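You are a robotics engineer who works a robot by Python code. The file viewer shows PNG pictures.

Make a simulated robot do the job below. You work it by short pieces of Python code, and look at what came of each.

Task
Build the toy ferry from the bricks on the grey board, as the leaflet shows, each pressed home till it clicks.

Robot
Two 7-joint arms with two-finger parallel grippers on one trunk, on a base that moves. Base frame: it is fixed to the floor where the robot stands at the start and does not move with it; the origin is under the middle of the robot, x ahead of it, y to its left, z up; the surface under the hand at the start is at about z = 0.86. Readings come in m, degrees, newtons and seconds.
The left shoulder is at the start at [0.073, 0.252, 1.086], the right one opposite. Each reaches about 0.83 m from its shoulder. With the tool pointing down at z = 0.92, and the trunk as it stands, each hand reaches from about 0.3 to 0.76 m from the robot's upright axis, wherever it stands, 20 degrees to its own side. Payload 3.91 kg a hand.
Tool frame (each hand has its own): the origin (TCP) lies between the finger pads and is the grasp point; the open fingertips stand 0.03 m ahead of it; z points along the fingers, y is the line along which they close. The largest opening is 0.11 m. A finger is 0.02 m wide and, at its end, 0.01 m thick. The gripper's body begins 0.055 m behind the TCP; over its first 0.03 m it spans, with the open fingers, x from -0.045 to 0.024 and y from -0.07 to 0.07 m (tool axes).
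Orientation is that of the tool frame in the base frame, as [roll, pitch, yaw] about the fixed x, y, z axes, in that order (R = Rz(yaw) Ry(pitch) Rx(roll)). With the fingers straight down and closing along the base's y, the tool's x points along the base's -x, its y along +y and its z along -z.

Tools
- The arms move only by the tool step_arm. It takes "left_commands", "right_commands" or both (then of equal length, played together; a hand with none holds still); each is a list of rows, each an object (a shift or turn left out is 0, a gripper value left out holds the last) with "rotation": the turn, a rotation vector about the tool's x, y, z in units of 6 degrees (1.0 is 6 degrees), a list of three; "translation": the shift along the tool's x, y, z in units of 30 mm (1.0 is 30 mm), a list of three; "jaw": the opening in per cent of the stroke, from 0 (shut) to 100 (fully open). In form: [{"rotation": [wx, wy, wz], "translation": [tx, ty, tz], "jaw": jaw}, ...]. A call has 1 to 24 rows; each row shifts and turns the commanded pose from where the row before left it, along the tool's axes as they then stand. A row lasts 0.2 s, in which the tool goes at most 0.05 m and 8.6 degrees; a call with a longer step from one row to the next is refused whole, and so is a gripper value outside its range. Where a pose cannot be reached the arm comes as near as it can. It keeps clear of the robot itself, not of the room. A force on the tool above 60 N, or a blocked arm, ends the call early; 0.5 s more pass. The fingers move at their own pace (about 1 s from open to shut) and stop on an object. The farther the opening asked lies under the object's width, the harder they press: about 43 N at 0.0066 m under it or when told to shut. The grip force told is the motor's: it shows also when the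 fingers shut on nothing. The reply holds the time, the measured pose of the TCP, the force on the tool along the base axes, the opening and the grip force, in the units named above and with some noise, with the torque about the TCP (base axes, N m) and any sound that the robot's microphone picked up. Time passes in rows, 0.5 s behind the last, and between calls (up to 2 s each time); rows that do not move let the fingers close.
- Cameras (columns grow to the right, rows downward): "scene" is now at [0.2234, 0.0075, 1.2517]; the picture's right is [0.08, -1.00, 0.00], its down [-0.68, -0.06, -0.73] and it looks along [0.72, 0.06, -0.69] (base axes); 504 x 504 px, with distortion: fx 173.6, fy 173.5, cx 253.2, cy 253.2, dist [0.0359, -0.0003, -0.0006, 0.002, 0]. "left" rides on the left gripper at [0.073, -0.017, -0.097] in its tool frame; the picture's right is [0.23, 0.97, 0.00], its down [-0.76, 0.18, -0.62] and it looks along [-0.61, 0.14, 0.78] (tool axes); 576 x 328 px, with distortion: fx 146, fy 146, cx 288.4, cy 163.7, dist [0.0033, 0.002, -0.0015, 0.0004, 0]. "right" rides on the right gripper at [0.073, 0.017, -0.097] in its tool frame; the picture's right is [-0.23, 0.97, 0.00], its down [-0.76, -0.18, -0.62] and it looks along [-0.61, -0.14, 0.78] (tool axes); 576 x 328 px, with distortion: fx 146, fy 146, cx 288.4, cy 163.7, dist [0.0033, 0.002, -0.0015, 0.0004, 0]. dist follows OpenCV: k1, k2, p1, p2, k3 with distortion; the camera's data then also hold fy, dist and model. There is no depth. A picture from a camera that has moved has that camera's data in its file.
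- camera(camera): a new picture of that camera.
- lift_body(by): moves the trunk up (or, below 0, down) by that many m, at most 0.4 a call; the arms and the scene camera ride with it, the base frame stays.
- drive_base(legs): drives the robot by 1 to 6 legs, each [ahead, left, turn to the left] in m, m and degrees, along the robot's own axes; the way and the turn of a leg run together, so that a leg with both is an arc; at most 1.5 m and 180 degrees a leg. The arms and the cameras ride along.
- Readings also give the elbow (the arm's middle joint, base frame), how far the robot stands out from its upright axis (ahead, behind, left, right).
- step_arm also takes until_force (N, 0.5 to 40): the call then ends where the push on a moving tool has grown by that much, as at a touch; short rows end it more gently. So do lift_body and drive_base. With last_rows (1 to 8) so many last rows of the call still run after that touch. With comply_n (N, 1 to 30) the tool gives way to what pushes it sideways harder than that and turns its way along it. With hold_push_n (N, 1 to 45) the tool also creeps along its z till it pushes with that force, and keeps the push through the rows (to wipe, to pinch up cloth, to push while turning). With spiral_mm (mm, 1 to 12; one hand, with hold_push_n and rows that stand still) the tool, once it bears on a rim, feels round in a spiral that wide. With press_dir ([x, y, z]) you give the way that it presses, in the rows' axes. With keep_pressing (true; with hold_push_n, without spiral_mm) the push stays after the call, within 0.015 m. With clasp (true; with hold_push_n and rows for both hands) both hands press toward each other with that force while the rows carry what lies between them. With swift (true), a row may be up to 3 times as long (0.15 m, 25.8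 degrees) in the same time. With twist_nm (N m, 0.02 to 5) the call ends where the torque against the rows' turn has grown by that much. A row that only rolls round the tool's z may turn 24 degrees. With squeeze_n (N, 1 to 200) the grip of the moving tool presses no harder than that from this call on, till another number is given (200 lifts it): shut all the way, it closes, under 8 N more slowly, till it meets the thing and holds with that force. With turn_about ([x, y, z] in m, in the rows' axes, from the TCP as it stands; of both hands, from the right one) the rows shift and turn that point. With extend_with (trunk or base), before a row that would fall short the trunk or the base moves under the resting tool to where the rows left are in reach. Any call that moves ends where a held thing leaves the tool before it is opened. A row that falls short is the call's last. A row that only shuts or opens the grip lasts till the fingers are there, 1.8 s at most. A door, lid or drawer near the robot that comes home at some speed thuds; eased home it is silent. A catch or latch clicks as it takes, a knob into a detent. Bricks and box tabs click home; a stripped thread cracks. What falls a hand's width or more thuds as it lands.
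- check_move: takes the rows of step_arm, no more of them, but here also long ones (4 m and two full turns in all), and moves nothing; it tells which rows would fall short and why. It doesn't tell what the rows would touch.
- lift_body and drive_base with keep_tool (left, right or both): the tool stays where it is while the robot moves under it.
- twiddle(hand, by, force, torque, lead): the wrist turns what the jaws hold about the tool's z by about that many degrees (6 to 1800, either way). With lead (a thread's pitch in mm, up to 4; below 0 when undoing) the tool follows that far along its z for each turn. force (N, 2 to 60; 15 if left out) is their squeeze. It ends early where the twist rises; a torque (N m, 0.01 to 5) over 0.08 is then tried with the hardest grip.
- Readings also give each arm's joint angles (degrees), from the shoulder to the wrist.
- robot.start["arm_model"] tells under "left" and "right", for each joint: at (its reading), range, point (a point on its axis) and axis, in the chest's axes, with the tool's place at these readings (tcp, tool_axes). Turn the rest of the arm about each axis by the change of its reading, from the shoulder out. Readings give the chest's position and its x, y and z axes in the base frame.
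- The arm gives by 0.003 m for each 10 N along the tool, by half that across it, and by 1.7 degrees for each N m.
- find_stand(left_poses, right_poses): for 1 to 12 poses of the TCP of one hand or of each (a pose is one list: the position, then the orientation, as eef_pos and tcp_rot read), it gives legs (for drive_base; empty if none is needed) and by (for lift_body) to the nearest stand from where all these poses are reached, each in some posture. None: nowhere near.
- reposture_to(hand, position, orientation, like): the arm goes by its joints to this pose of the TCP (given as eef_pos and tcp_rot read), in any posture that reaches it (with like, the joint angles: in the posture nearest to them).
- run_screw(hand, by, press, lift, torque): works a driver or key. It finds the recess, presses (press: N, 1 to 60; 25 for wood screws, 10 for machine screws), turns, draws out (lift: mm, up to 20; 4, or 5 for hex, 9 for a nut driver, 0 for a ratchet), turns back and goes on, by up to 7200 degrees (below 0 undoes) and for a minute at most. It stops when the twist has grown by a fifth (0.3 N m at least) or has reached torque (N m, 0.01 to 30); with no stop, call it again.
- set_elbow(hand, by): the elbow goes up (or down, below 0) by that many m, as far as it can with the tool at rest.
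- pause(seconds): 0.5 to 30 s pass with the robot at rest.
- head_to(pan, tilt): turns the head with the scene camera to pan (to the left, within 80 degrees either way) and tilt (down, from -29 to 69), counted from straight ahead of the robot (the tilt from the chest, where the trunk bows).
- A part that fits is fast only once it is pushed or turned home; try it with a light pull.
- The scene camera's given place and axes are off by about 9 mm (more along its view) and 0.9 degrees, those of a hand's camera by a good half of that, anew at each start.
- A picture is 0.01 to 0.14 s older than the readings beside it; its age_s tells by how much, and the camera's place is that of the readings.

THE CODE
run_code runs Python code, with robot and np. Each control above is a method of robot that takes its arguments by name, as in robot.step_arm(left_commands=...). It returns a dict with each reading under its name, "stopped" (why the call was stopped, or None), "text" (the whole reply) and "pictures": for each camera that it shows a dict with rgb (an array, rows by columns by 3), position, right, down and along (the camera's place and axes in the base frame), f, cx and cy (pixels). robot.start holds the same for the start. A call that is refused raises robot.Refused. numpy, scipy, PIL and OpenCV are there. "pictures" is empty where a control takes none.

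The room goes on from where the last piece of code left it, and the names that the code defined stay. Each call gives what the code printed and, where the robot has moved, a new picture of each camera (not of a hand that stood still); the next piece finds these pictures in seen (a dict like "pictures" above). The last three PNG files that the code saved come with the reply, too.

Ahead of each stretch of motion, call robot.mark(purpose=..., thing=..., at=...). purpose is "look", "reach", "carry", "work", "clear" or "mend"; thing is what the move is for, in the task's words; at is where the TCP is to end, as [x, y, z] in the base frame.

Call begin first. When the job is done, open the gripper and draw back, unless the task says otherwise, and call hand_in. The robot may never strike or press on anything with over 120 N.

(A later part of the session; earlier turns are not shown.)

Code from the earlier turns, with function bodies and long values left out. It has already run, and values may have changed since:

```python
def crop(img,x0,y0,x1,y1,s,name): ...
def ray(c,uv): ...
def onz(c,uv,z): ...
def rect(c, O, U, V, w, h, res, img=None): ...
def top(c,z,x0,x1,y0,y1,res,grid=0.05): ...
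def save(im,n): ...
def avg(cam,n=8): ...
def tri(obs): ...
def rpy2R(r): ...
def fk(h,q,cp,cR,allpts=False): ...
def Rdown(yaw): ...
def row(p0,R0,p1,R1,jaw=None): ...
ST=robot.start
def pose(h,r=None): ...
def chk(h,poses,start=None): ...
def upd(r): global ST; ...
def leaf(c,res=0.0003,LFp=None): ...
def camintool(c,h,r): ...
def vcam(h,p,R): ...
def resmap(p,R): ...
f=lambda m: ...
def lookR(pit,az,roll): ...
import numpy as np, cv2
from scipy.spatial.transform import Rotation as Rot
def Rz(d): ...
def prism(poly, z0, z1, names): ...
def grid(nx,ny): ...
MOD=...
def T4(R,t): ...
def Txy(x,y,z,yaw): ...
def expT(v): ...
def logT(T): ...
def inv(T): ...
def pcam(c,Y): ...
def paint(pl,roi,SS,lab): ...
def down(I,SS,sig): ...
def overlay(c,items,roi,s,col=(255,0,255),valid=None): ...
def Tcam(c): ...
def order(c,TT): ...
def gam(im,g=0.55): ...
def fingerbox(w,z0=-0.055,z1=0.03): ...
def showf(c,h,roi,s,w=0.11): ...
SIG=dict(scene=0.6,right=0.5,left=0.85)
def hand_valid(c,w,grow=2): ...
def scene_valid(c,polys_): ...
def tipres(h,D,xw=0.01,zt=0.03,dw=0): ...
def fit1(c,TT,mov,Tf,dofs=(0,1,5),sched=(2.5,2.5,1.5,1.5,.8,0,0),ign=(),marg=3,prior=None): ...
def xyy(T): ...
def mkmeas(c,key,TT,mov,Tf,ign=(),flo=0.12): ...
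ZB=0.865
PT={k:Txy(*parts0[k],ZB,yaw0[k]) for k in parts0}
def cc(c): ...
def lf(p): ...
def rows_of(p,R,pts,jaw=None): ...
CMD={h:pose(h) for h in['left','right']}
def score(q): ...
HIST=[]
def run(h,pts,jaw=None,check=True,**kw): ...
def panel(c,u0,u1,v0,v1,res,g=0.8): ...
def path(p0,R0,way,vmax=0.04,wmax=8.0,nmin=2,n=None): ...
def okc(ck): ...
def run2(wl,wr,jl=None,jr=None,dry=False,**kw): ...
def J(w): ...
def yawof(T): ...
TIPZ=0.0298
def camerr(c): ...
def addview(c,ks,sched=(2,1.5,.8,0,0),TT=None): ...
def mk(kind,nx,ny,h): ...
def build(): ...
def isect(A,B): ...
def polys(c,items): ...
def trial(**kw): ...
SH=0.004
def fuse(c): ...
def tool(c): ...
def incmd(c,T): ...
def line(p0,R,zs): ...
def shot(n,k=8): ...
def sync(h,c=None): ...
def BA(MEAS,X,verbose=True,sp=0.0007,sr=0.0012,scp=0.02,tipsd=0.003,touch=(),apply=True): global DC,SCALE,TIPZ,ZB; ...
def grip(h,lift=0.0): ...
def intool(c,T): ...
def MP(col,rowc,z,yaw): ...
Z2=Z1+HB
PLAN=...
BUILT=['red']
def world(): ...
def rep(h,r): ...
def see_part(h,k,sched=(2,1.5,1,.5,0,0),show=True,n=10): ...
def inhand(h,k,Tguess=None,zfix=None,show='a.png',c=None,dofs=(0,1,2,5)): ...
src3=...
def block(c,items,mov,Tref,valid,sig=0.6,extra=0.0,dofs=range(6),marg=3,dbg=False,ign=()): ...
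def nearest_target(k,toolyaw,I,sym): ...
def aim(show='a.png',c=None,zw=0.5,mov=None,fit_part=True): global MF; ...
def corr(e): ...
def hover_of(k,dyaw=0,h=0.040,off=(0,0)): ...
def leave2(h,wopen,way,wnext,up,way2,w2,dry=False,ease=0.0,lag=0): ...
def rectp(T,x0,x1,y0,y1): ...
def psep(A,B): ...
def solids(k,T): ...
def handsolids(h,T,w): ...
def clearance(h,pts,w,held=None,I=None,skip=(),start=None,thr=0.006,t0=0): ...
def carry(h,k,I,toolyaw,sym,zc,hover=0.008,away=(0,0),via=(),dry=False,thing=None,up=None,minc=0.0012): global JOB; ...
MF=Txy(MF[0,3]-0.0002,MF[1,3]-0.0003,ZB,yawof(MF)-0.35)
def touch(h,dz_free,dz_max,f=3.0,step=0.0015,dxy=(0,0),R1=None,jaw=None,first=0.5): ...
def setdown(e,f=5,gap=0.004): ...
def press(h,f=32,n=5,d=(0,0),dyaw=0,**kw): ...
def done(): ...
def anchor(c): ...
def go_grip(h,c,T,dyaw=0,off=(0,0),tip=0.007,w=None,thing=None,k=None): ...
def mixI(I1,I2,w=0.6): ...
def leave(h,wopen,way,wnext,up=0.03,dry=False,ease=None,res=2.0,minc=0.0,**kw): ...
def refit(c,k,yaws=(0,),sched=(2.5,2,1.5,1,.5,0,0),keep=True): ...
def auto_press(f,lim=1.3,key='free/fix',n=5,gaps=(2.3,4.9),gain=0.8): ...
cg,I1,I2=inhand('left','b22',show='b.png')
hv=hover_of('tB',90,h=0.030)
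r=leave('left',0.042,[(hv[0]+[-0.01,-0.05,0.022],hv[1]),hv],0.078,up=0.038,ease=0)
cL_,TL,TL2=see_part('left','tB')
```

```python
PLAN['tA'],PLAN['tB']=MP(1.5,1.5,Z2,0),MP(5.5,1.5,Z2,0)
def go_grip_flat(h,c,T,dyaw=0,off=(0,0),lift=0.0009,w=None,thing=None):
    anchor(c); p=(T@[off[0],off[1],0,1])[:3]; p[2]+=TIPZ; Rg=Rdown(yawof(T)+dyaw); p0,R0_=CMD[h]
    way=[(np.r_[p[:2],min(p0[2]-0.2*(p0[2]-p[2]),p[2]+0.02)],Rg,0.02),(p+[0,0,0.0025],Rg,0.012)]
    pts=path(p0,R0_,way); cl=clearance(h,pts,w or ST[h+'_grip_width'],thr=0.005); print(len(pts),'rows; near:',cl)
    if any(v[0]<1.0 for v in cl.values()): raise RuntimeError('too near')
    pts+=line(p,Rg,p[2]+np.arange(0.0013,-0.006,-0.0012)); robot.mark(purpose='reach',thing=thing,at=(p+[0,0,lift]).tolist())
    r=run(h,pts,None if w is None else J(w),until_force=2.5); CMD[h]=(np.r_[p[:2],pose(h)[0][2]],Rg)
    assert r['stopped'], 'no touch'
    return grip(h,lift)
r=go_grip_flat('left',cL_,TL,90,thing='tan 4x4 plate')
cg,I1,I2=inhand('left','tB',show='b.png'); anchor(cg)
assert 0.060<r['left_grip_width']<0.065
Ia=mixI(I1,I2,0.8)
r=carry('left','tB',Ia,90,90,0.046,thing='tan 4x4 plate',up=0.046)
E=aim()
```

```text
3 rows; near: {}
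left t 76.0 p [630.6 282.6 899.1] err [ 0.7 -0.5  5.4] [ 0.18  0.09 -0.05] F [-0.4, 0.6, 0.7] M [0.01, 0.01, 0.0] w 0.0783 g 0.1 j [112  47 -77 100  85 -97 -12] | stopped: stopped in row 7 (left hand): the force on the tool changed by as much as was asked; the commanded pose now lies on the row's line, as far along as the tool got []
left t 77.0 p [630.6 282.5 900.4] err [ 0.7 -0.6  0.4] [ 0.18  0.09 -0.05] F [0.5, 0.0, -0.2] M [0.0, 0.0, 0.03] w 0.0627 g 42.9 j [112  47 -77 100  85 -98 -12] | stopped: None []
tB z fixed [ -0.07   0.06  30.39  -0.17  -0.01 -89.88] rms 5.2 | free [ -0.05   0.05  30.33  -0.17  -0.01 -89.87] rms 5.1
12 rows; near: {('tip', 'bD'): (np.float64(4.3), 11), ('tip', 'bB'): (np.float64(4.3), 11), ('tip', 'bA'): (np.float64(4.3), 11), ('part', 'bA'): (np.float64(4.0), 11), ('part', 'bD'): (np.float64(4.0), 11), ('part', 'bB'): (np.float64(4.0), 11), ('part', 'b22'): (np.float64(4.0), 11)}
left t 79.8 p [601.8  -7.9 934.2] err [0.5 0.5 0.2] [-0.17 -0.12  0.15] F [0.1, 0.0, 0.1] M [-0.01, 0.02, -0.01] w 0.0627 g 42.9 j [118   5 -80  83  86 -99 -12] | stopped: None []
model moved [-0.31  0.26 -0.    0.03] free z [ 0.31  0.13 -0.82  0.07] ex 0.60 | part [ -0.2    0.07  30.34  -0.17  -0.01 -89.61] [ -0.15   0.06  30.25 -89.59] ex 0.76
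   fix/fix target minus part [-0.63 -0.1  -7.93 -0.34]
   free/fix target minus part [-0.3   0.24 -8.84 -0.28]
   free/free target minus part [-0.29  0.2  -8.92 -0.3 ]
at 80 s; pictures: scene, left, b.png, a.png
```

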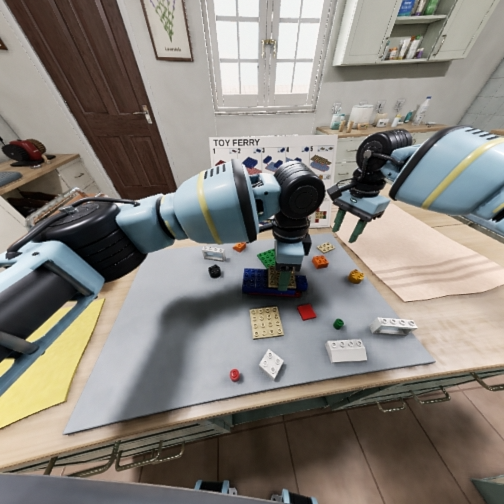

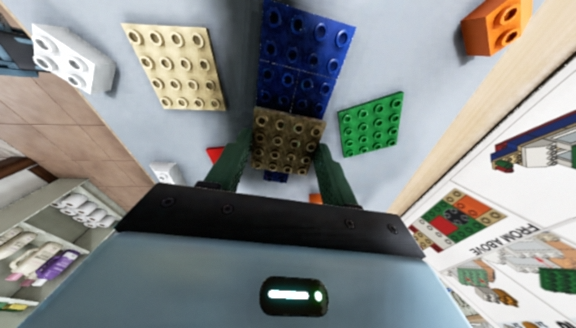

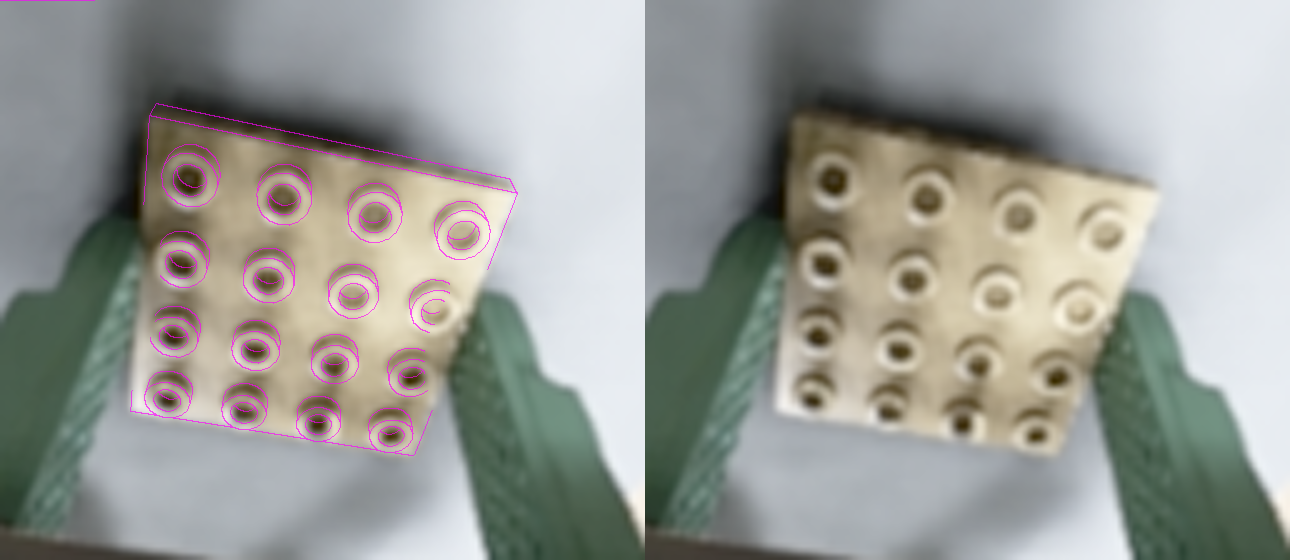

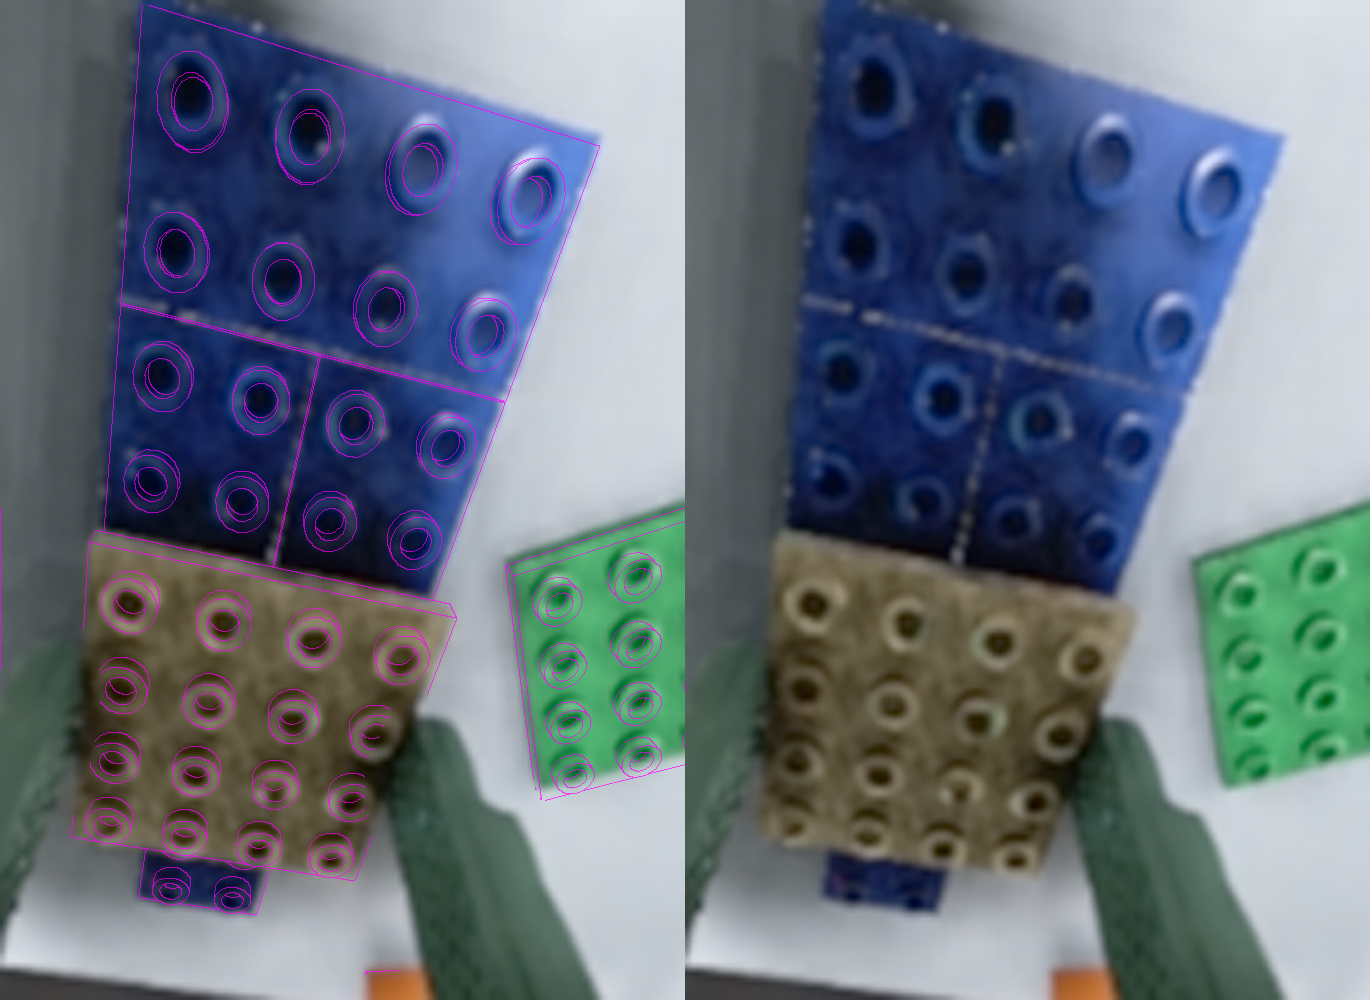

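```python
def audit(c,ks,M=None,dofs=(0,1,2,5),extra={}):
    M=JOB.get('M2',MF) if M is None else M; W={**PT,**{k:M@PLAN[k] for k in BUILT},**extra}
    for k in ks:
        D,b=fit1(c,W,[k],W[k],dofs=dofs,sched=(1.5,1,.5,0,0,0,0))
        if D is None: print(k,'not seen'); continue
        e=inv(M)@D@W[k]; print(k,'off plan (model axes) mm',np.round((e[:3,3]-PLAN[k][:3,3])*1e3,2),'deg',np.round(Rot.from_matrix(e[:3,:3]@PLAN[k][:3,:3].T).as_rotvec(degrees=True),2),'ex %.2f frac %.2f'%(b['ex'],b['frac']))
audit(JOB['c'],['bC','bA','bD','b22'],extra={'tB':JOB['P']}); audit(JOB['c'],['bC'],dofs=range(6),extra={'tB':JOB['P']})
S8=shot('scene',4); crop(gam(S8['rgb'],0.6).astype(np.uint8),230,250,320,310,14,'b.png')
```

```text
bC off plan (model axes) mm [0.67 0.93 2.57] deg [0.   0.   1.55] ex 0.16 frac 1.00
bA off plan (model axes) mm [-0.16 -0.22  2.9 ] deg [0.   0.   2.78] ex 0.34 frac 1.00
bD off plan (model axes) mm [-0.05 -0.47  5.31] deg [0.   0.   3.99] ex 0.52 frac 1.00
b22 off plan (model axes) mm [ 16.21   1.85 -12.59] deg [ 0.    0.   -0.48] ex 0.74 frac 1.00
bC off plan (model axes) mm [2.66 2.51 1.96] deg [ 4.54 -5.61  0.54] ex 0.14 frac 1.00
at 80 s; pictures: b.png
```

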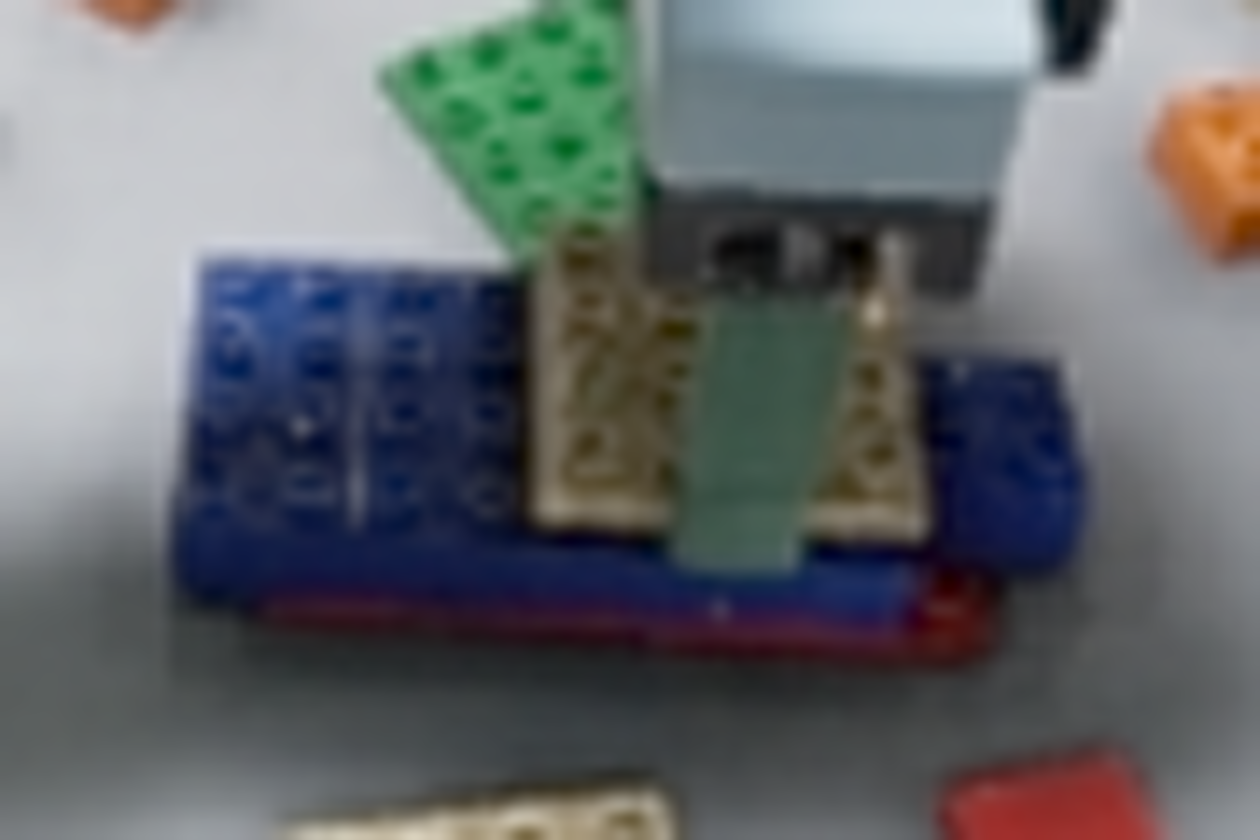

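```python
def partmask(c,W,ks,grow=1):
    Hh,Ww=c['rgb'].shape[:2]; lab={}; L=paint(polys(c,order(c,W)),(0,0,Ww,Hh),2,lab)[::2,::2]
    m=np.isin(L,[v for k,v in lab.items() if k[0] in ks]).astype(np.uint8); bg=(L==0).astype(np.uint8)
    return (m|(cv2.dilate(m,np.ones((7,7),np.uint8))&bg))
def audit(c,groups,M=None,dofs=(0,1,5),extra={}):
    M=JOB.get('M2',MF) if M is None else M; W={**PT,**{k:M@PLAN[k] for k in BUILT},**extra}
    for ks in groups:
        ks=[ks] if isinstance(ks,str) else ks; c2=dict(c); c2['valid']=c['valid']&partmask(c,W,ks); Tf=W[ks[0]]
        D,b=fit1(c2,W,BUILT,Tf,dofs=dofs,sched=(.7,.5,0,0,0,0))
        if D is None: print(ks,'not seen'); continue
        e=inv(M)@D@Tf; k=ks[0]; print(ks,'off plan (model axes) mm',np.round((e[:3,3]-PLAN[k][:3,3])*1e3,2),'deg',np.round(Rot.from_matrix(e[:3,:3]@PLAN[k][:3,:3].T).as_rotvec(degrees=True),2),'ex %.2f'%b['ex'],'last',np.round(b['last']*1e3,2)[list(dofs)])
audit(JOB['c'],['bC',['bA','bD']],extra={'tB':JOB['P']}); audit(JOB['c'],['bC',['bA','bD']],dofs=(0,1,2,5),extra={'tB':JOB['P']})
c=JOB['c']; W={**PT,**{k:JOB['M2']@PLAN[k] for k in BUILT},'tB':JOB['P']}
for it in range(4):
    D,b=fit1(c,W,BUILT,JOB['M2'],dofs=(0,1,2,5),sched=(0,)*(1+3*it)); print(np.round(xyy(D@JOB['M2'])-xyy(JOB['M2']),2),b['ex'],np.round(b['last']*1e3,2))
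```

```text
['bC'] off plan (model axes) mm [ 1.03  0.56 -0.05] deg [0.   0.   1.09] ex 0.19 last [ 0.17  0.05 -4.59]
['bA', 'bD'] off plan (model axes) mm [-0.06  1.89 -0.05] deg [0.   0.   1.95] ex 0.29 last [-0.05  0.36  7.64]
['bC'] off plan (model axes) mm [ 0.91  0.57 -0.95] deg [0.   0.   1.22] ex 0.19 last [ 0.07  0.07  0.34 -0.38]
['bA', 'bD'] off plan (model axes) mm [-1.36  1.17  8.65] deg [0.   0.   1.64] ex 0.21 last [-0.3   0.18  2.02  7.8 ]
[-0.05 -0.04  0.25 -0.14] 0.5592614563899585 [ 0.04 -0.06  0.25  0.    0.   -2.69]
[ 0.34 -0.06  0.42 -0.49] 0.2527104501063685 [ 0.13  0.11 -1.31  0.    0.   -5.57]
[ 1.02 -0.37 -1.81 -0.36] 0.34168897695995015 [ 0.04  0.53 -0.92  0.    0.    2.84]
[1.07 0.42 2.23 0.79] 0.25932828894122584 [  0.18  -0.96   1.03   0.     0.   -10.9 ]
at 80 s; pictures: none, as the robot has not moved
```

```python
src3=src3.replace("Dm.append(d*0.12)","Dm.append(d*(0.15 if keys[i-1][1] in('top','ss','st','sh','sb','slope') else 0.45))").replace("SS=8 if ar<3000 else 6 if ar<9000 else 4","SS=8 if ar<5000 else 6 if ar<16000 else 5")
exec(src3); CL=0.00005; build()
c=JOB['c']; W={**PT,**{k:JOB['M2']@PLAN[k] for k in BUILT},'tB':JOB['P']}
for it in range(4):
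    D,b=fit1(c,W,BUILT,JOB['M2'],dofs=(0,1,2,5),sched=(0,)*(1+2*it)); print(np.round(xyy(D@JOB['M2'])-xyy(JOB['M2']),2),b['ex'],np.round(b['last']*1e3,2))
audit(JOB['c'],['bC',['bA','bD']],extra={'tB':JOB['P']})
```

```text
[-0.02 -0.01  0.07 -0.11] 0.5567135916674787 [ 0.01 -0.02  0.07  0.    0.   -2.26]
[ 0.5   0.13  1.71 -0.03] 0.24475765576722575 [-0.03  0.31  0.57  0.    0.    1.99]
[ 0.66 -0.08  0.62 -0.4 ] 0.27030559004077903 [ 0.1   0.15 -0.63  0.    0.    1.9 ]
[1.38 0.7  3.37 0.42] 0.3067417476253458 [-1.14  0.28  4.    0.    0.   13.46]
['bC'] off plan (model axes) mm [ 1.09  0.76 -0.05] deg [0.   0.   0.75] ex 0.17 last [ 0.26 -0.   -4.68]
['bA', 'bD'] off plan (model axes) mm [ 0.3   3.33 -0.05] deg [0.  0.  2.6] ex 0.25 last [-0.09  1.01 17.32]
at 80 s; pictures: none, as the robot has not moved
```

```python
M2=JOB['M2']; Ti=inv(Tcam(c))
def ev(v,dofs=()):
    D=M2@expT(np.array(v))@inv(M2); T2={k:(D@T if k in BUILT else T) for k,T in W.items()}
    it=order(c,T2); b=block(c,it,BUILT,Ti@D@M2,c['valid'],SIG['left'],0,dofs); return b,[k for k,_ in it if k in BUILT or k=='tB']
for i,s in[(0,3e-4),(1,3e-4),(2,3e-4),(5,3e-3)]:
    print(i,[round(ev(np.eye(6)[i]*s*q)[0]['ex'],3) for q in(-3,-2,-1,0,1,2,3)])
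print(ev(np.zeros(6))[1],ev(np.eye(6)[2]*3e-4)[1],[(k,W[k][2,3]) for k in BUILT])
b,_=ev(np.zeros(6),(0,1,2,5)); print(b['H'][np.ix_([0,1,2,5],[0,1,2,5])],b['g'],b['roi'])
```

```text
0 [np.float64(0.375), np.float64(0.356), np.float64(0.342), np.float64(0.329), np.float64(0.317), np.float64(0.307), np.float64(0.3)]
1 [np.float64(0.312), np.float64(0.32), np.float64(0.325), np.float64(0.329), np.float64(0.326), np.float64(0.313), np.float64(0.294)]
2 [np.float64(0.31), np.float64(0.316), np.float64(0.323), np.float64(0.329), np.float64(0.333), np.float64(0.341), np.float64(0.345)]
5 [np.float64(0.32), np.float64(0.324), np.float64(0.327), np.float64(0.329), np.float64(0.328), np.float64(0.325), np.float64(0.323)]
['red', 'b22', 'bB', 'bA', 'bD', 'bC', 'tB'] ['red', 'b22', 'bB', 'bA', 'bD', 'bC', 'tB'] [('red', np.float64(0.8691960337120868)), ('bA', np.float64(0.8755720819845069)), ('bD', np.float64(0.8755720819845069)), ('bC', np.float64(0.8755720819845069)), ('bB', np.float64(0.8755720819845069)), ('b22', np.float64(0.8755720819845069))]
[[ 2.2406e+09  8.9351e+06  2.4227e+08  6.0322e+06]
 [ 8.9351e+06  2.1187e+09  1.6293e+08 -8.6244e+07]
 [ 2.4227e+08  1.6293e+08  2.0597e+08 -3.1737e+06]
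 [ 6.0322e+06 -8.6244e+07 -3.1737e+06  5.7463e+06]] [ 15938.6035 592394.7186 206957.1304      0.          0.     -24955.0931] (np.int64(248), np.int64(0), np.int64(359), np.int64(188))
at 80 s; pictures: none, as the robot has not moved
```

```python
def ortho(T):
    u,s,vt=np.linalg.svd(T[:3,:3]); return T4(u@vt,T[:3,3])
print('scale of MF',np.linalg.svd(MF[:3,:3])[1],'M2',np.linalg.svd(JOB['M2'][:3,:3])[1])
def inv(T): return np.linalg.inv(T)
_fit1=fit1
def fit1(c,TT,mov,Tf,**kw):
    D,b=_fit1(c,TT,mov,ortho(Tf),**kw)
    return (None,None) if D is None else (ortho(D),b)
MF=Txy(MF[0,3],MF[1,3],ZB,yawof(MF)); CL=0.00015; build()
for k in PT: PT[k]=Txy(PT[k][0,3],PT[k][1,3],ZB,yawof(PT[k]))
JOB['I']=ortho(JOB['I'])
E=aim(c=JOB['c']); audit(JOB['c'],['bC',['bA','bD']],extra={'tB':JOB['P']})
```

```text
scale of MF [0.9996 0.9988 0.9983] M2 [0.9963 0.9889 0.985 ]
model moved [-0.08 -0.08  0.   -0.06] free z [ 0.09  0.04 -1.52 -0.04] ex 0.68 | part [ -0.21   0.07  30.34  -0.17  -0.01 -89.61] [ -0.19   0.07  30.29 -89.6 ] ex 0.76
   fix/fix target minus part [-0.73 -0.2  -7.92 -0.4 ]
   free/fix target minus part [-0.65 -0.15 -9.44 -0.44]
   free/free target minus part [-0.64 -0.18 -9.5  -0.44]
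['bC'] off plan (model axes) mm [-0.02  0.03  0.  ] deg [0.   0.   0.08] ex 0.69 last [0.01 0.   0.08]
['bA', 'bD'] off plan (model axes) mm [ 0.01  0.11 -0.  ] deg [0.   0.   0.47] ex 0.66 last [-0.01  0.01  0.35]
at 80 s; pictures: a.png
```

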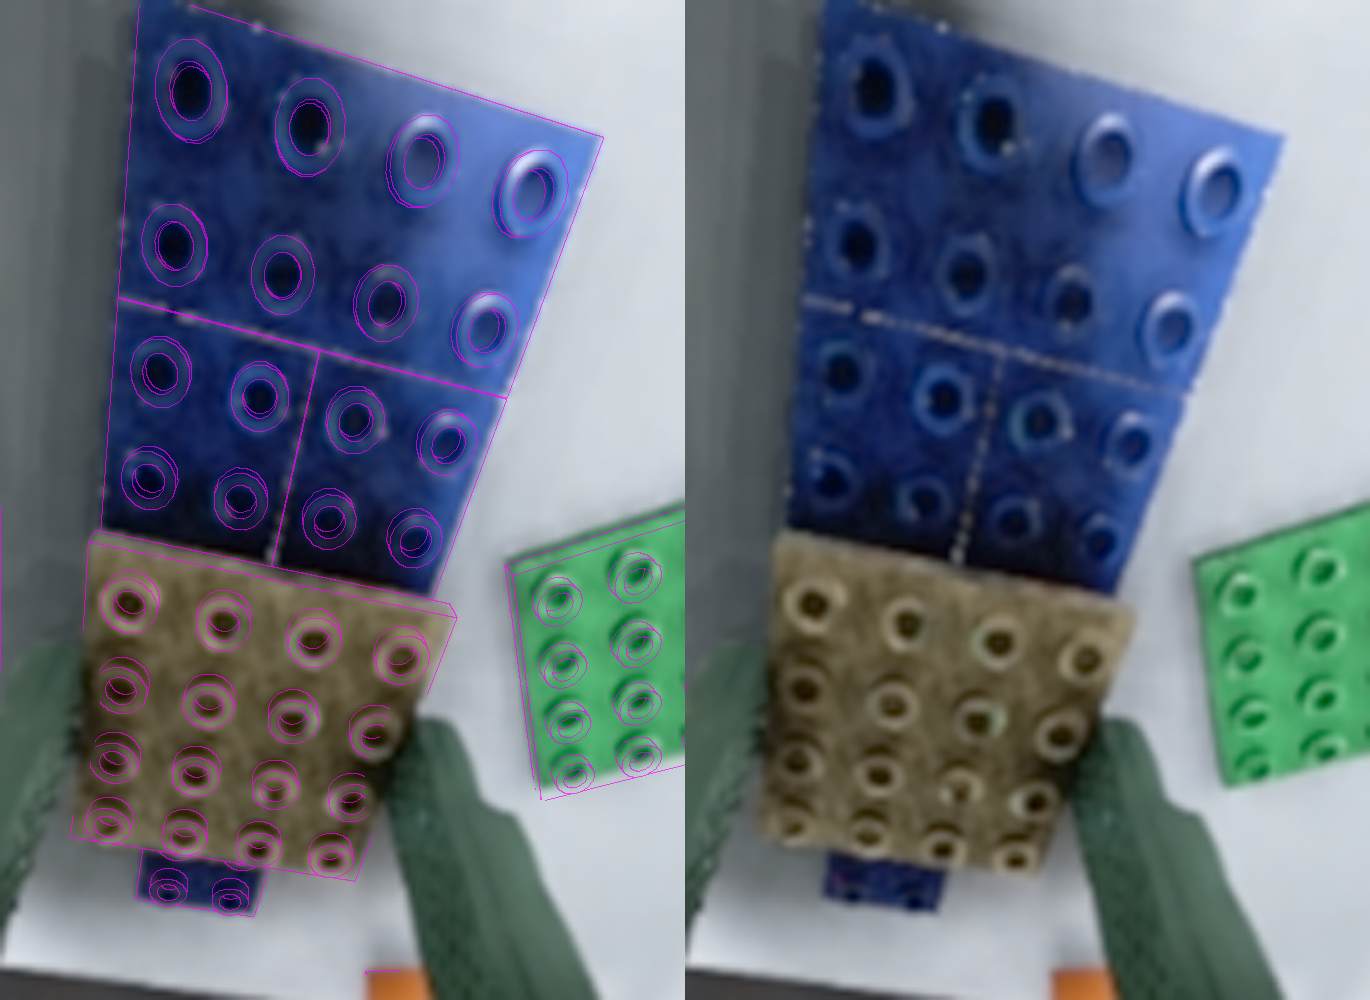

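```python
CMD['left']=(CMD['left'][0],ortho(T4(CMD['left'][1],[0,0,0]))[:3,:3])
E=setdown([-0.65,-0.15,-9.2,-0.3])
ok=auto_press(40,n=6,gaps=(2.3,5.3))
```

```text
left t 81.4 p [600.9  -8.4 930.1] err [0.3 0.2 0. ] [-0.17 -0.22  0.45] F [-0.1, -0.5, 0.5] M [0.02, -0.07, 0.0] w 0.0627 g 42.9 j [118   5 -80  84  86 -99 -11] | stopped: stopped in row 5 (left hand): the force on the tool changed by as much as was asked; the commanded pose now lies on the row's line, as far along as the tool got []
over seat by 5.5
model moved [ 0.28 -0.06  0.    0.19] free z [ 0.04 -0.   -0.29  0.  ] ex 0.68 | part [ -0.21   0.07  30.34  -0.17  -0.01 -89.65] [ -0.12   0.06  30.16 -89.64] ex 0.76
   fix/fix target minus part [-0.01 -0.03 -4.2  -0.17]
   free/fix target minus part [ 0.03 -0.03 -4.48 -0.17]
   free/free target minus part [ 0.05 -0.12 -4.66 -0.18]
left t 82.9 p [600.5  -7.1 927.3] err [-0.2  1.5 -2.9] [-0.66 -0.82  0.29] F [-1.3, 2.9, 37.4] M [0.13, 0.09, 0.17] w 0.0627 g 43.0 j [117   5 -80  84  84 -99 -12] | stopped: None []
over seat by 2.5
model moved [-0.07 -0.05  0.   -0.26] free z [ 0.1   0.02 -0.93 -0.  ] ex 0.68 | part [ -1.08   0.29  30.34  -0.17  -0.01 -89.78] [ -0.33   0.16  28.94 -89.78] ex 0.75
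   fix/fix target minus part [-0.28  1.01 -1.2  -0.05]
   free/fix target minus part [-0.17  1.03 -2.13 -0.05]
   free/free target minus part [-0.01  0.27 -3.52 -0.05]
at 83 s; pictures: scene, left, a.png
```

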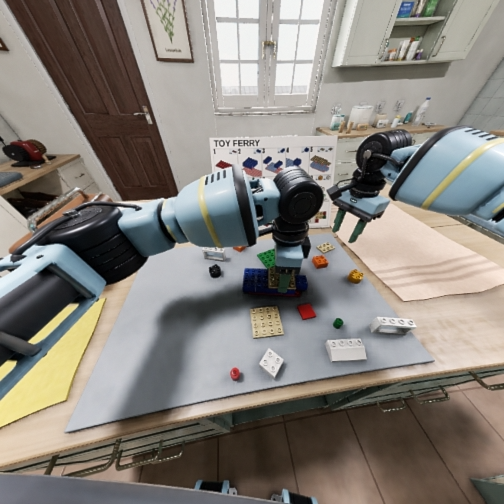

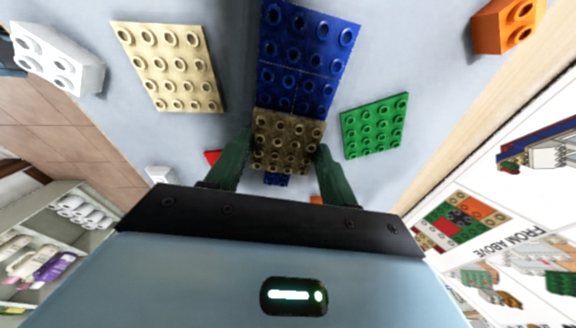

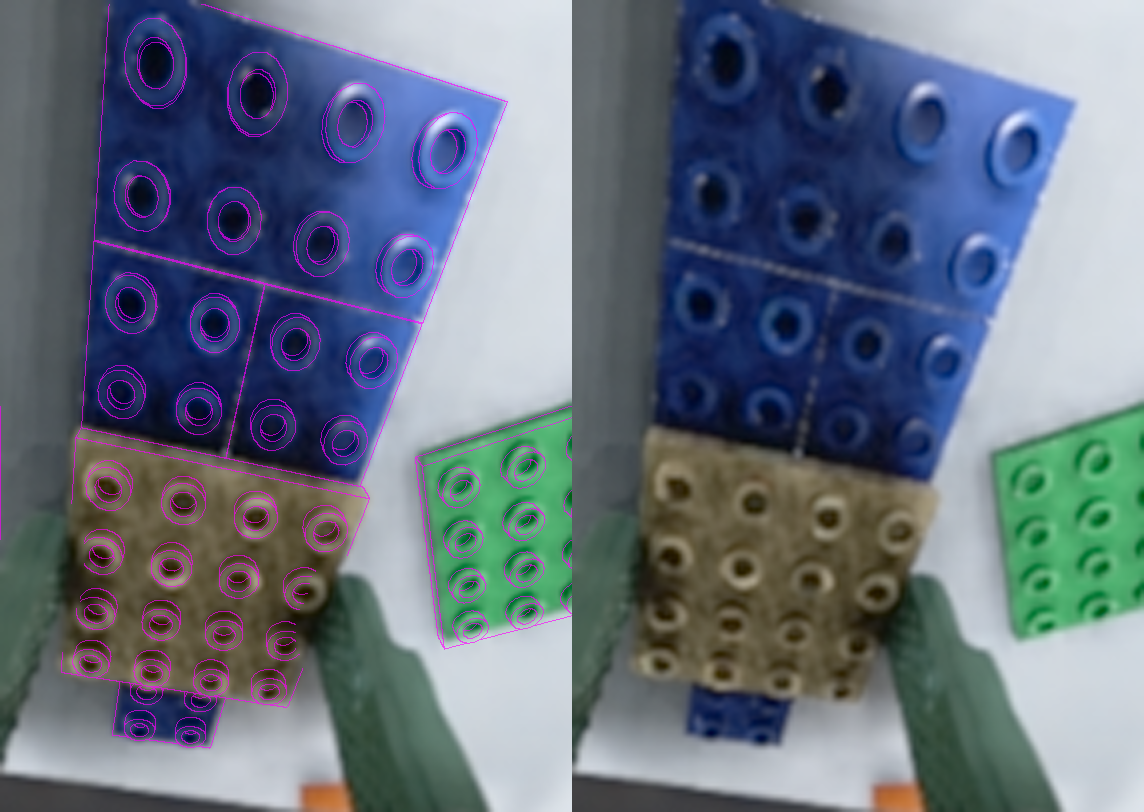

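```python
def full6(c=None):
    c=c or JOB['c']; k=JOB['k']; M=JOB['M2']; W={**PT,**{q:M@PLAN[q] for q in BUILT},k:JOB['P']}
    D,b=fit1(c,W,[k],W[k],dofs=range(6),sched=(.5,0,0,0,0,0)); e=inv(M@JOB['Tp'])@D@W[k]; A=JOB['Tp'][:3,:3]
    print(k,'off its seat (model axes) mm',np.round(A@e[:3,3]*1e3,2),'deg',np.round(A@Rot.from_matrix(e[:3,:3]).as_rotvec(degrees=True),2),'ex %.2f'%b['ex'])
full6()
r=press('left',45,4)
c=shot('left',10); print('over seat by %.1f'%((tool(c)[2,3]-JOB['zseat'])*1e3)); aim(c=c); full6()
```

```text
tB off its seat (model axes) mm [ 0.37 -0.04  3.41] deg [ 0.46 -0.93 -0.1 ] ex 0.75
left t 83.9 p [601.5  -8.5 925.5] err [ 0.8  0.1 -4.7] [-0.66 -0.72  0.39] F [-0.4, 4.7, 44.3] M [0.16, 0.19, 0.14] w 0.0626 g 43.3 j [117   5 -80  84  84 -99 -12] | stopped: None []
over seat by 0.8
model moved [ 0.63 -0.71  0.    0.09] free z [ 0.12  0.02 -1.02  0.02] ex 0.69 | part [ -1.73   0.37  30.34  -0.17  -0.01 -89.99] [ -0.15   0.12  27.48 -89.84] ex 0.74
   fix/fix target minus part [-0.42  1.83  0.46  0.19]
   free/fix target minus part [-0.3   1.85 -0.56  0.2 ]
   free/free target minus part [ 0.01  0.25 -3.4   0.05]
tB off its seat (model axes) mm [ 0.29 -0.11  3.4 ] deg [ 0.2  -0.85 -0.2 ] ex 0.74
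at 84 s; pictures: scene, a.png
```

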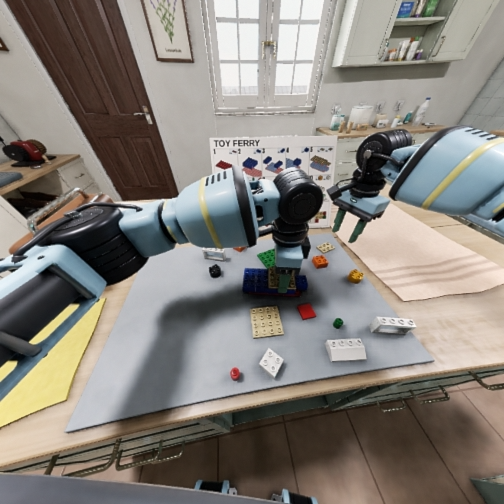

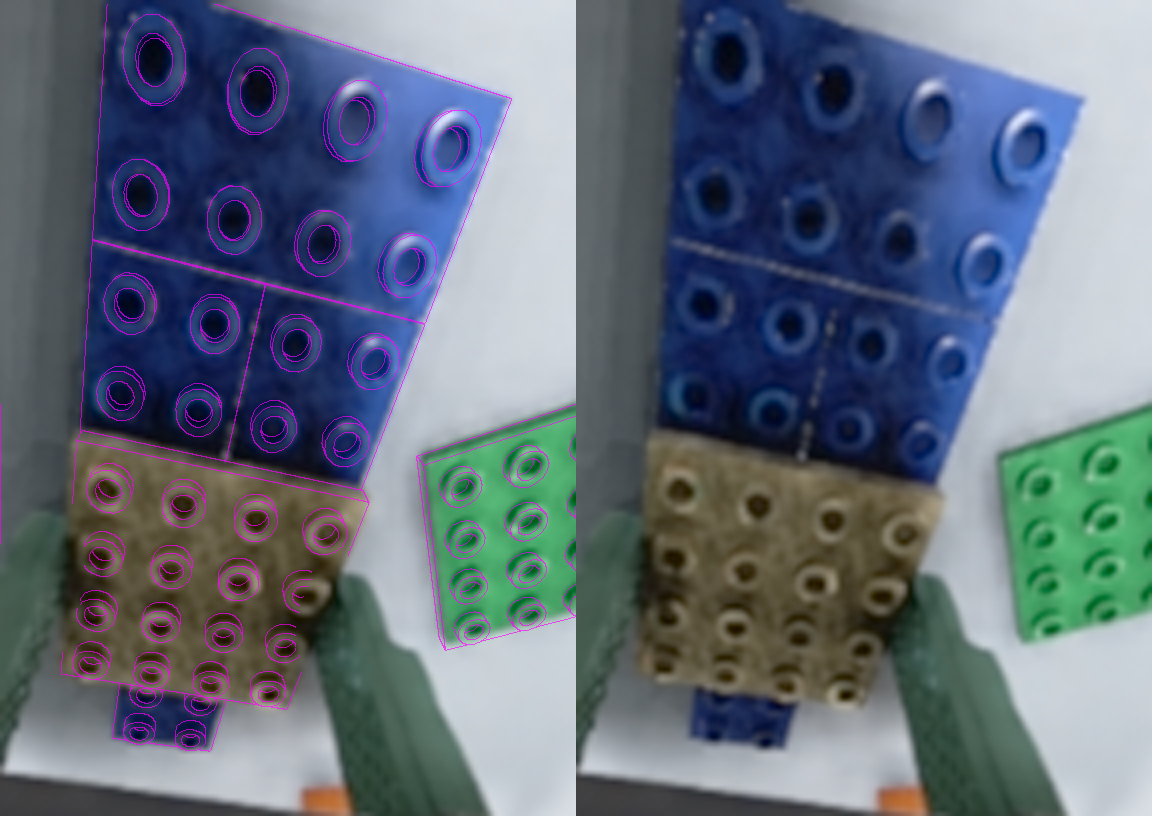

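```python
def to_top(h,rise,wopen,wtop=0.006,ease=None,dxy=(0,0)):
    p,R=CMD[h]; p=np.r_[p[:2],tool(JOB['c'])[2,3]]; F=ST[h+'_ft_force'][2]
    ease=max(F-5,0)/2150 if ease is None else ease; q=p+[dxy[0],dxy[1],rise]
    rows=([{'translation':[0,0,-ease/0.03*f]} for f in(0.7,0.3)] if ease>0 else [])+[{'jaw':J(wopen)}]
    p0=p-[0,0,0.0025 if ease>0 else 0]; rows+=rows_of(p0,R,[(p0+(q-p0)*0.6,R),(q,R),(q,R)])+[{'jaw':J(wtop)}]
    robot.mark(purpose='work',thing=JOB['thing'],at=q.tolist())
    r=upd(robot.step_arm(**{h+'_commands':rows})); CMD[h]=(q,R); HIST.append((h,r['text'])); rep(h,r); return r
def look_loose(show='a.png'):
    """the part lies on the model, out of the fingers"""
    global MF
    h,k=JOB['h'],JOB['k']; c=shot(h,12); W=world(); W[k]=MF@JOB['Tp']@Txy(0,0,JOB.get('gap',0.0035),0); mov=BUILT+[k]
    D,b=fit1(c,W,mov,MF,sched=(1.5,1,.5,0)); W={q:(D@T if q in mov else T) for q,T in W.items()}; M=D@MF
    D,b=fit1(c,W,BUILT,M,dofs=(0,1,2,5),sched=(.5,0,0,0)); M2=D@M; W.update({q:M2@PLAN[q] for q in BUILT})
    D,bp=fit1(c,W,[k],W[k],dofs=(0,1,2,5),sched=(1,.5,0,0,0)); W[k]=D@W[k]
    e=xyy(M2@JOB['Tp'])-xyy(W[k]); e[3]=(e[3]+180)%360-180
    print('model moved',np.round(xyy(M2)-xyy(MF),2),'ex %.2f %.2f'%(b['ex'],bp['ex']),'target minus part',np.round(e,2),'part in tool',intool(c,W[k]))
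    MF=Txy(M2[0,3],M2[1,3],ZB,yawof(M2)); JOB.update(c=c,P=W[k],M2=M2,e=e)
    if show:
        x0,y0,x1,y1=b['roi']; roi=(max(x0-10,0),max(y0-10,0),min(x1+10,576),min(y1+10,230)); s=int(min(8,800/(roi[2]-roi[0]),1000/(roi[3]-roi[1])))
        c2=dict(c); c2['rgb']=gam(c['rgb'],0.6); A=overlay(c2,order(c,W),roi,max(s,3),valid=c['valid']); B=overlay(c2,[],roi,max(s,3))
        save(np.hstack([A,B]) if A.shape[1]<900 else np.vstack([A,B]),show)
    return e
r=to_top('left',0.0175,0.072)
e=look_loose()
```

```text
left t 86.4 p [600.7  -9.7 940.7] err [ 0.  -1.1 -2.3] [-0.07 -0.02  0.18] F [-0.4, 0.2, 0.4] M [0.03, 0.05, 0.02] w 0.0073 g 0.1 j [ 118    5  -79   83   86 -101  -12] | stopped: None []
model moved [-2.11 -0.08 -1.45 -0.3 ] ex 0.68 0.74 target minus part [ 0.26  0.07 -3.94  0.14] part in tool [ -0.64  -1.21  42.9   -0.02   0.06 -89.96]
at 86 s; pictures: scene, left, a.png
```

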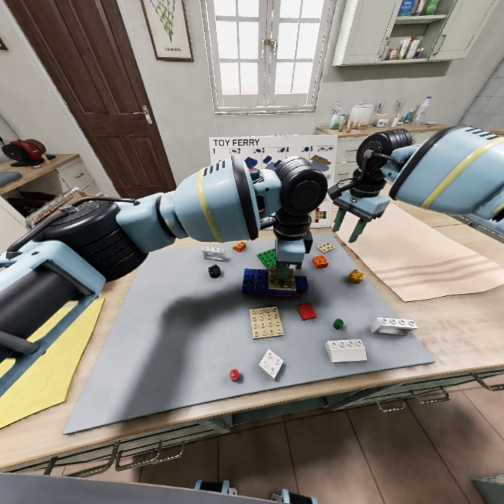

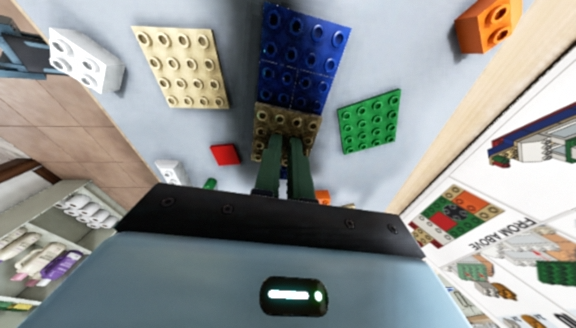

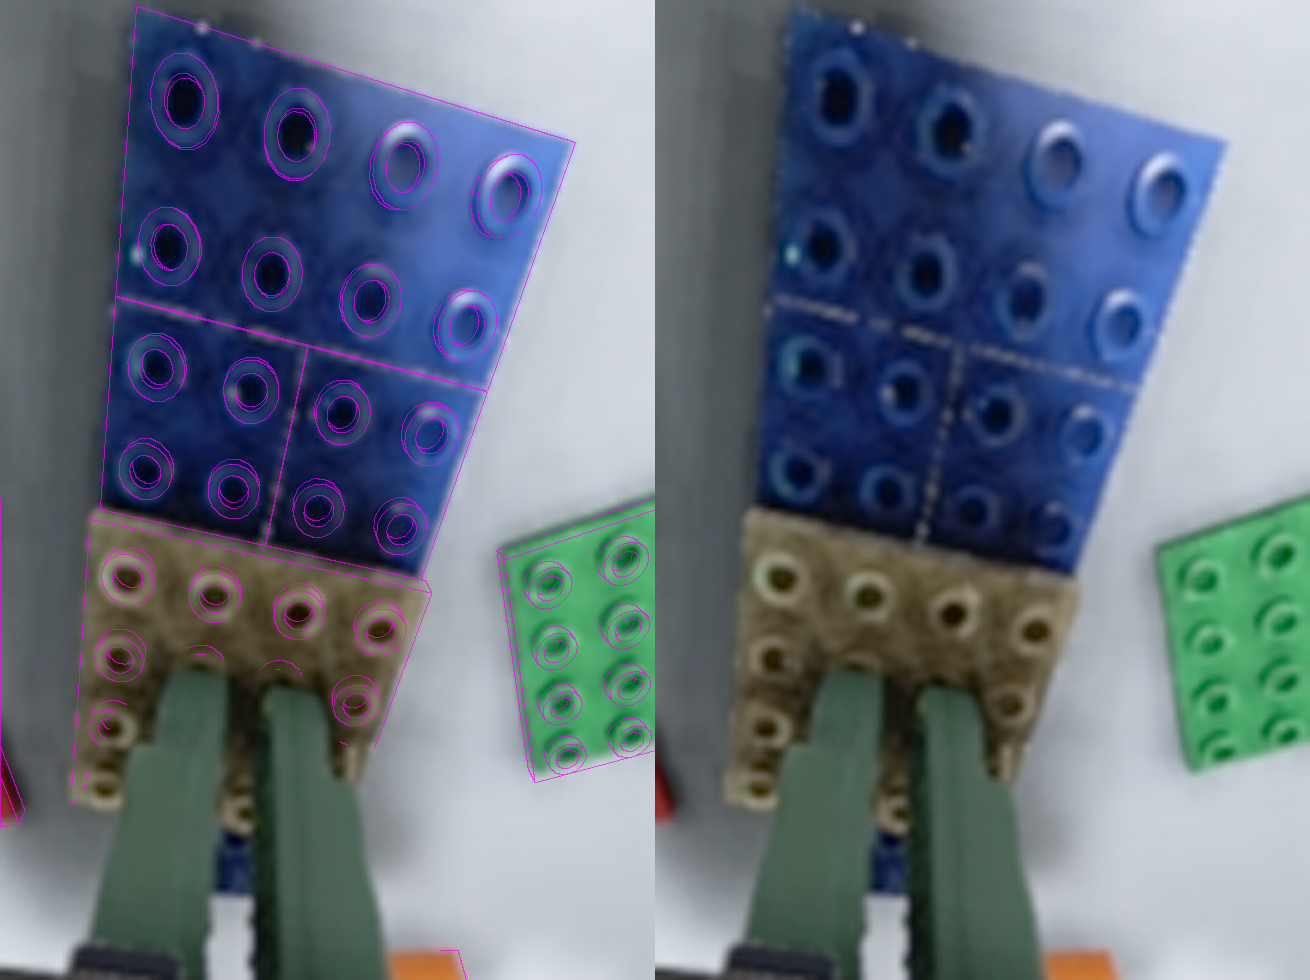

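```python
anchor(JOB['c'])
def top_press(h,f=45,n=6):
    p,R=CMD[h]; P=JOB['P']; gapf=p[2]-TIPZ-(P[2,3]+MOD[JOB['k']]['h']+SH); q=np.r_[P[:2,3]+JOB.get('poff',np.zeros(2)),p[2]-max(gapf-0.001,0)]
    rows=[row(p,R,q,R)]+[{'translation':[0,0,0]}]*n
    r=upd(robot.step_arm(**{h+'_commands':rows},hold_push_n=f)); CMD[h]=(q,R); HIST.append((h,r['text'])); rep(h,r); JOB['click']='click' in r['text']; return r
r=top_press('left'); e=look_loose()
```

```text
left t 88.0 p [600.4  -9.4 936.7] err [ 1.1 -0.2 -2.3] [-0.11 -0.54  0.11] F [2.5, 3.8, 44.9] M [0.23, 0.17, -0.05] w 0.0073 g 0.2 j [ 117    5  -79   83   85 -100  -12] | stopped: None []
model moved [ 0.05 -0.33 -0.99 -0.01] ex 0.68 0.72 target minus part [ 0.2  -0.1  -1.35  0.21] part in tool [ -0.06  -0.98  40.17   0.21   0.63 -90.11]
at 88 s; pictures: scene, left, a.png
```

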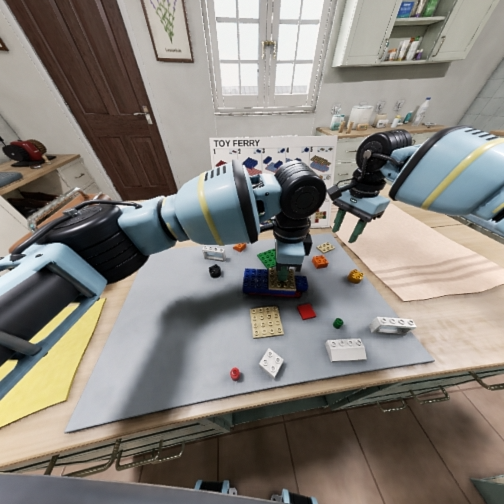

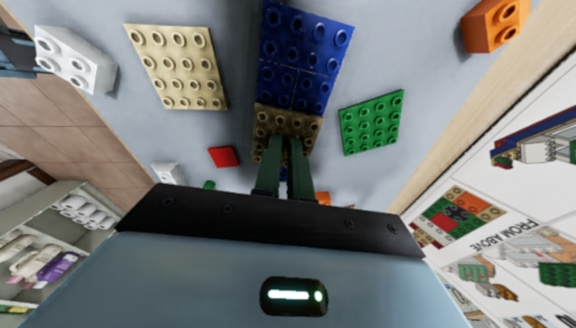

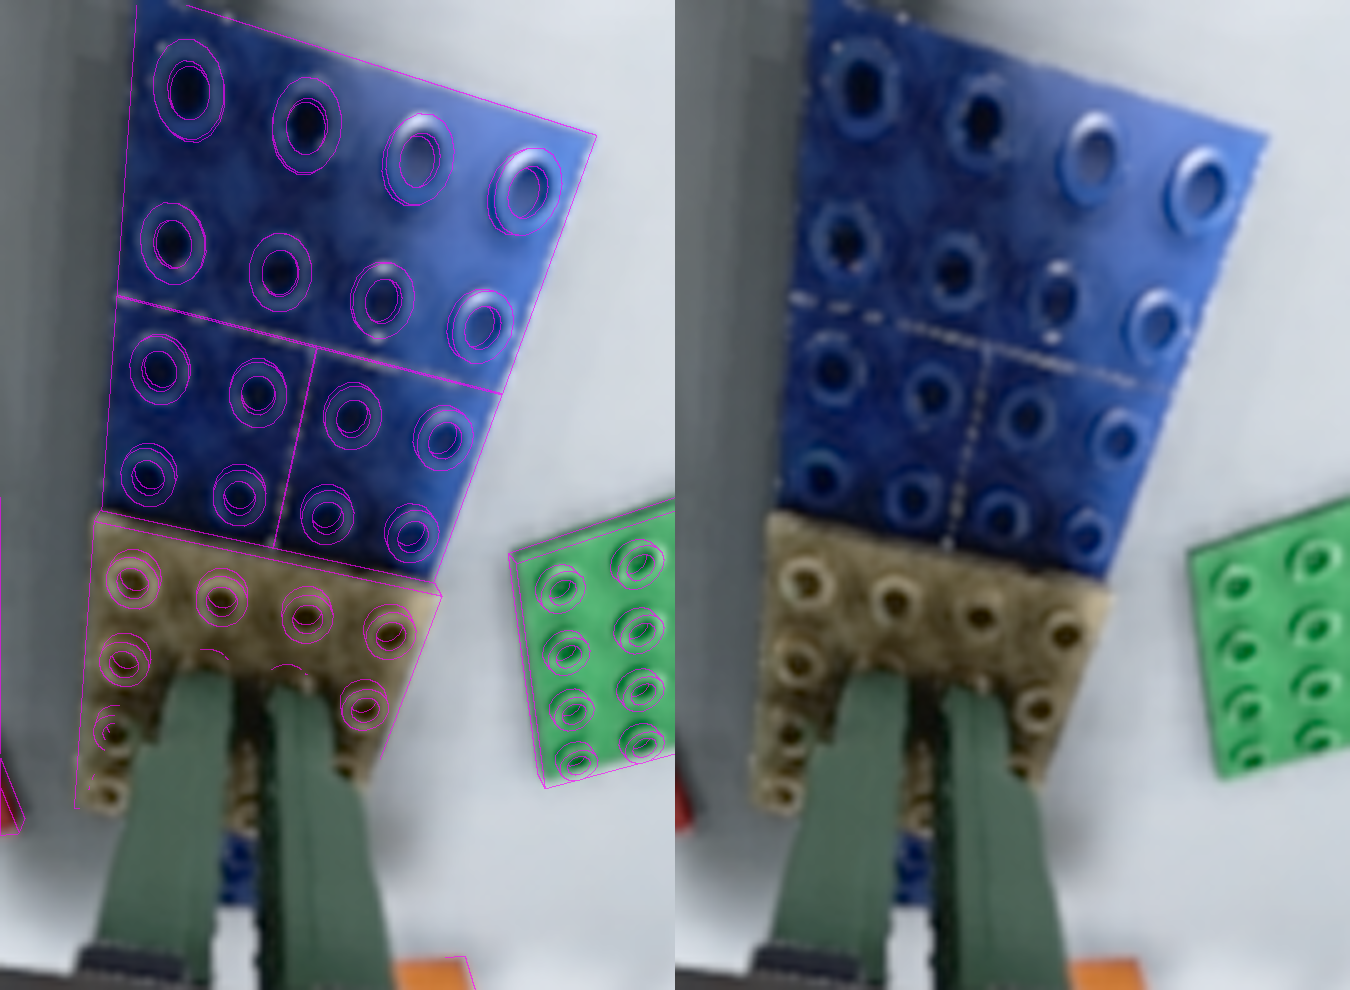

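```python
def shove(h,d,n=3):
    r=upd(robot.step_arm(**{h+'_commands':[{'translation':[0,0,d/n/0.03]}]*n+[{'translation':[0,0,0]}]})); HIST.append((h,r['text'])); rep(h,r); JOB['click']='click' in r['text']; return r
r=shove('left',0.0045,2); print(r['text'].split('\n')[-2:]); e=look_loose(); full6()
```

```text
left t 88.7 p [600.4  -9.4 936.6] err [ 1.1 -0.2 -2.4] [-0.22 -0.44  0.11] F [2.9, 4.1, 54.4] M [0.24, 0.37, -0.04] w 0.0073 g 0.1 j [ 117    5  -79   83   85 -100  -12] | stopped: None ['heard: click']
['head pan, tilt: [4.7, 43.4]', 'heard: click']
model moved [-0.07 -0.07 -1.07 -0.04] ex 0.68 0.72 target minus part [ 0.13 -0.19 -1.54  0.19] part in tool [  0.05  -0.99  39.96   0.3    0.55 -90.12]
tB off its seat (model axes) mm [-0.25 -0.15  1.58] deg [-0.2   0.15 -0.23] ex 0.72
at 89 s; pictures: scene, a.png
```

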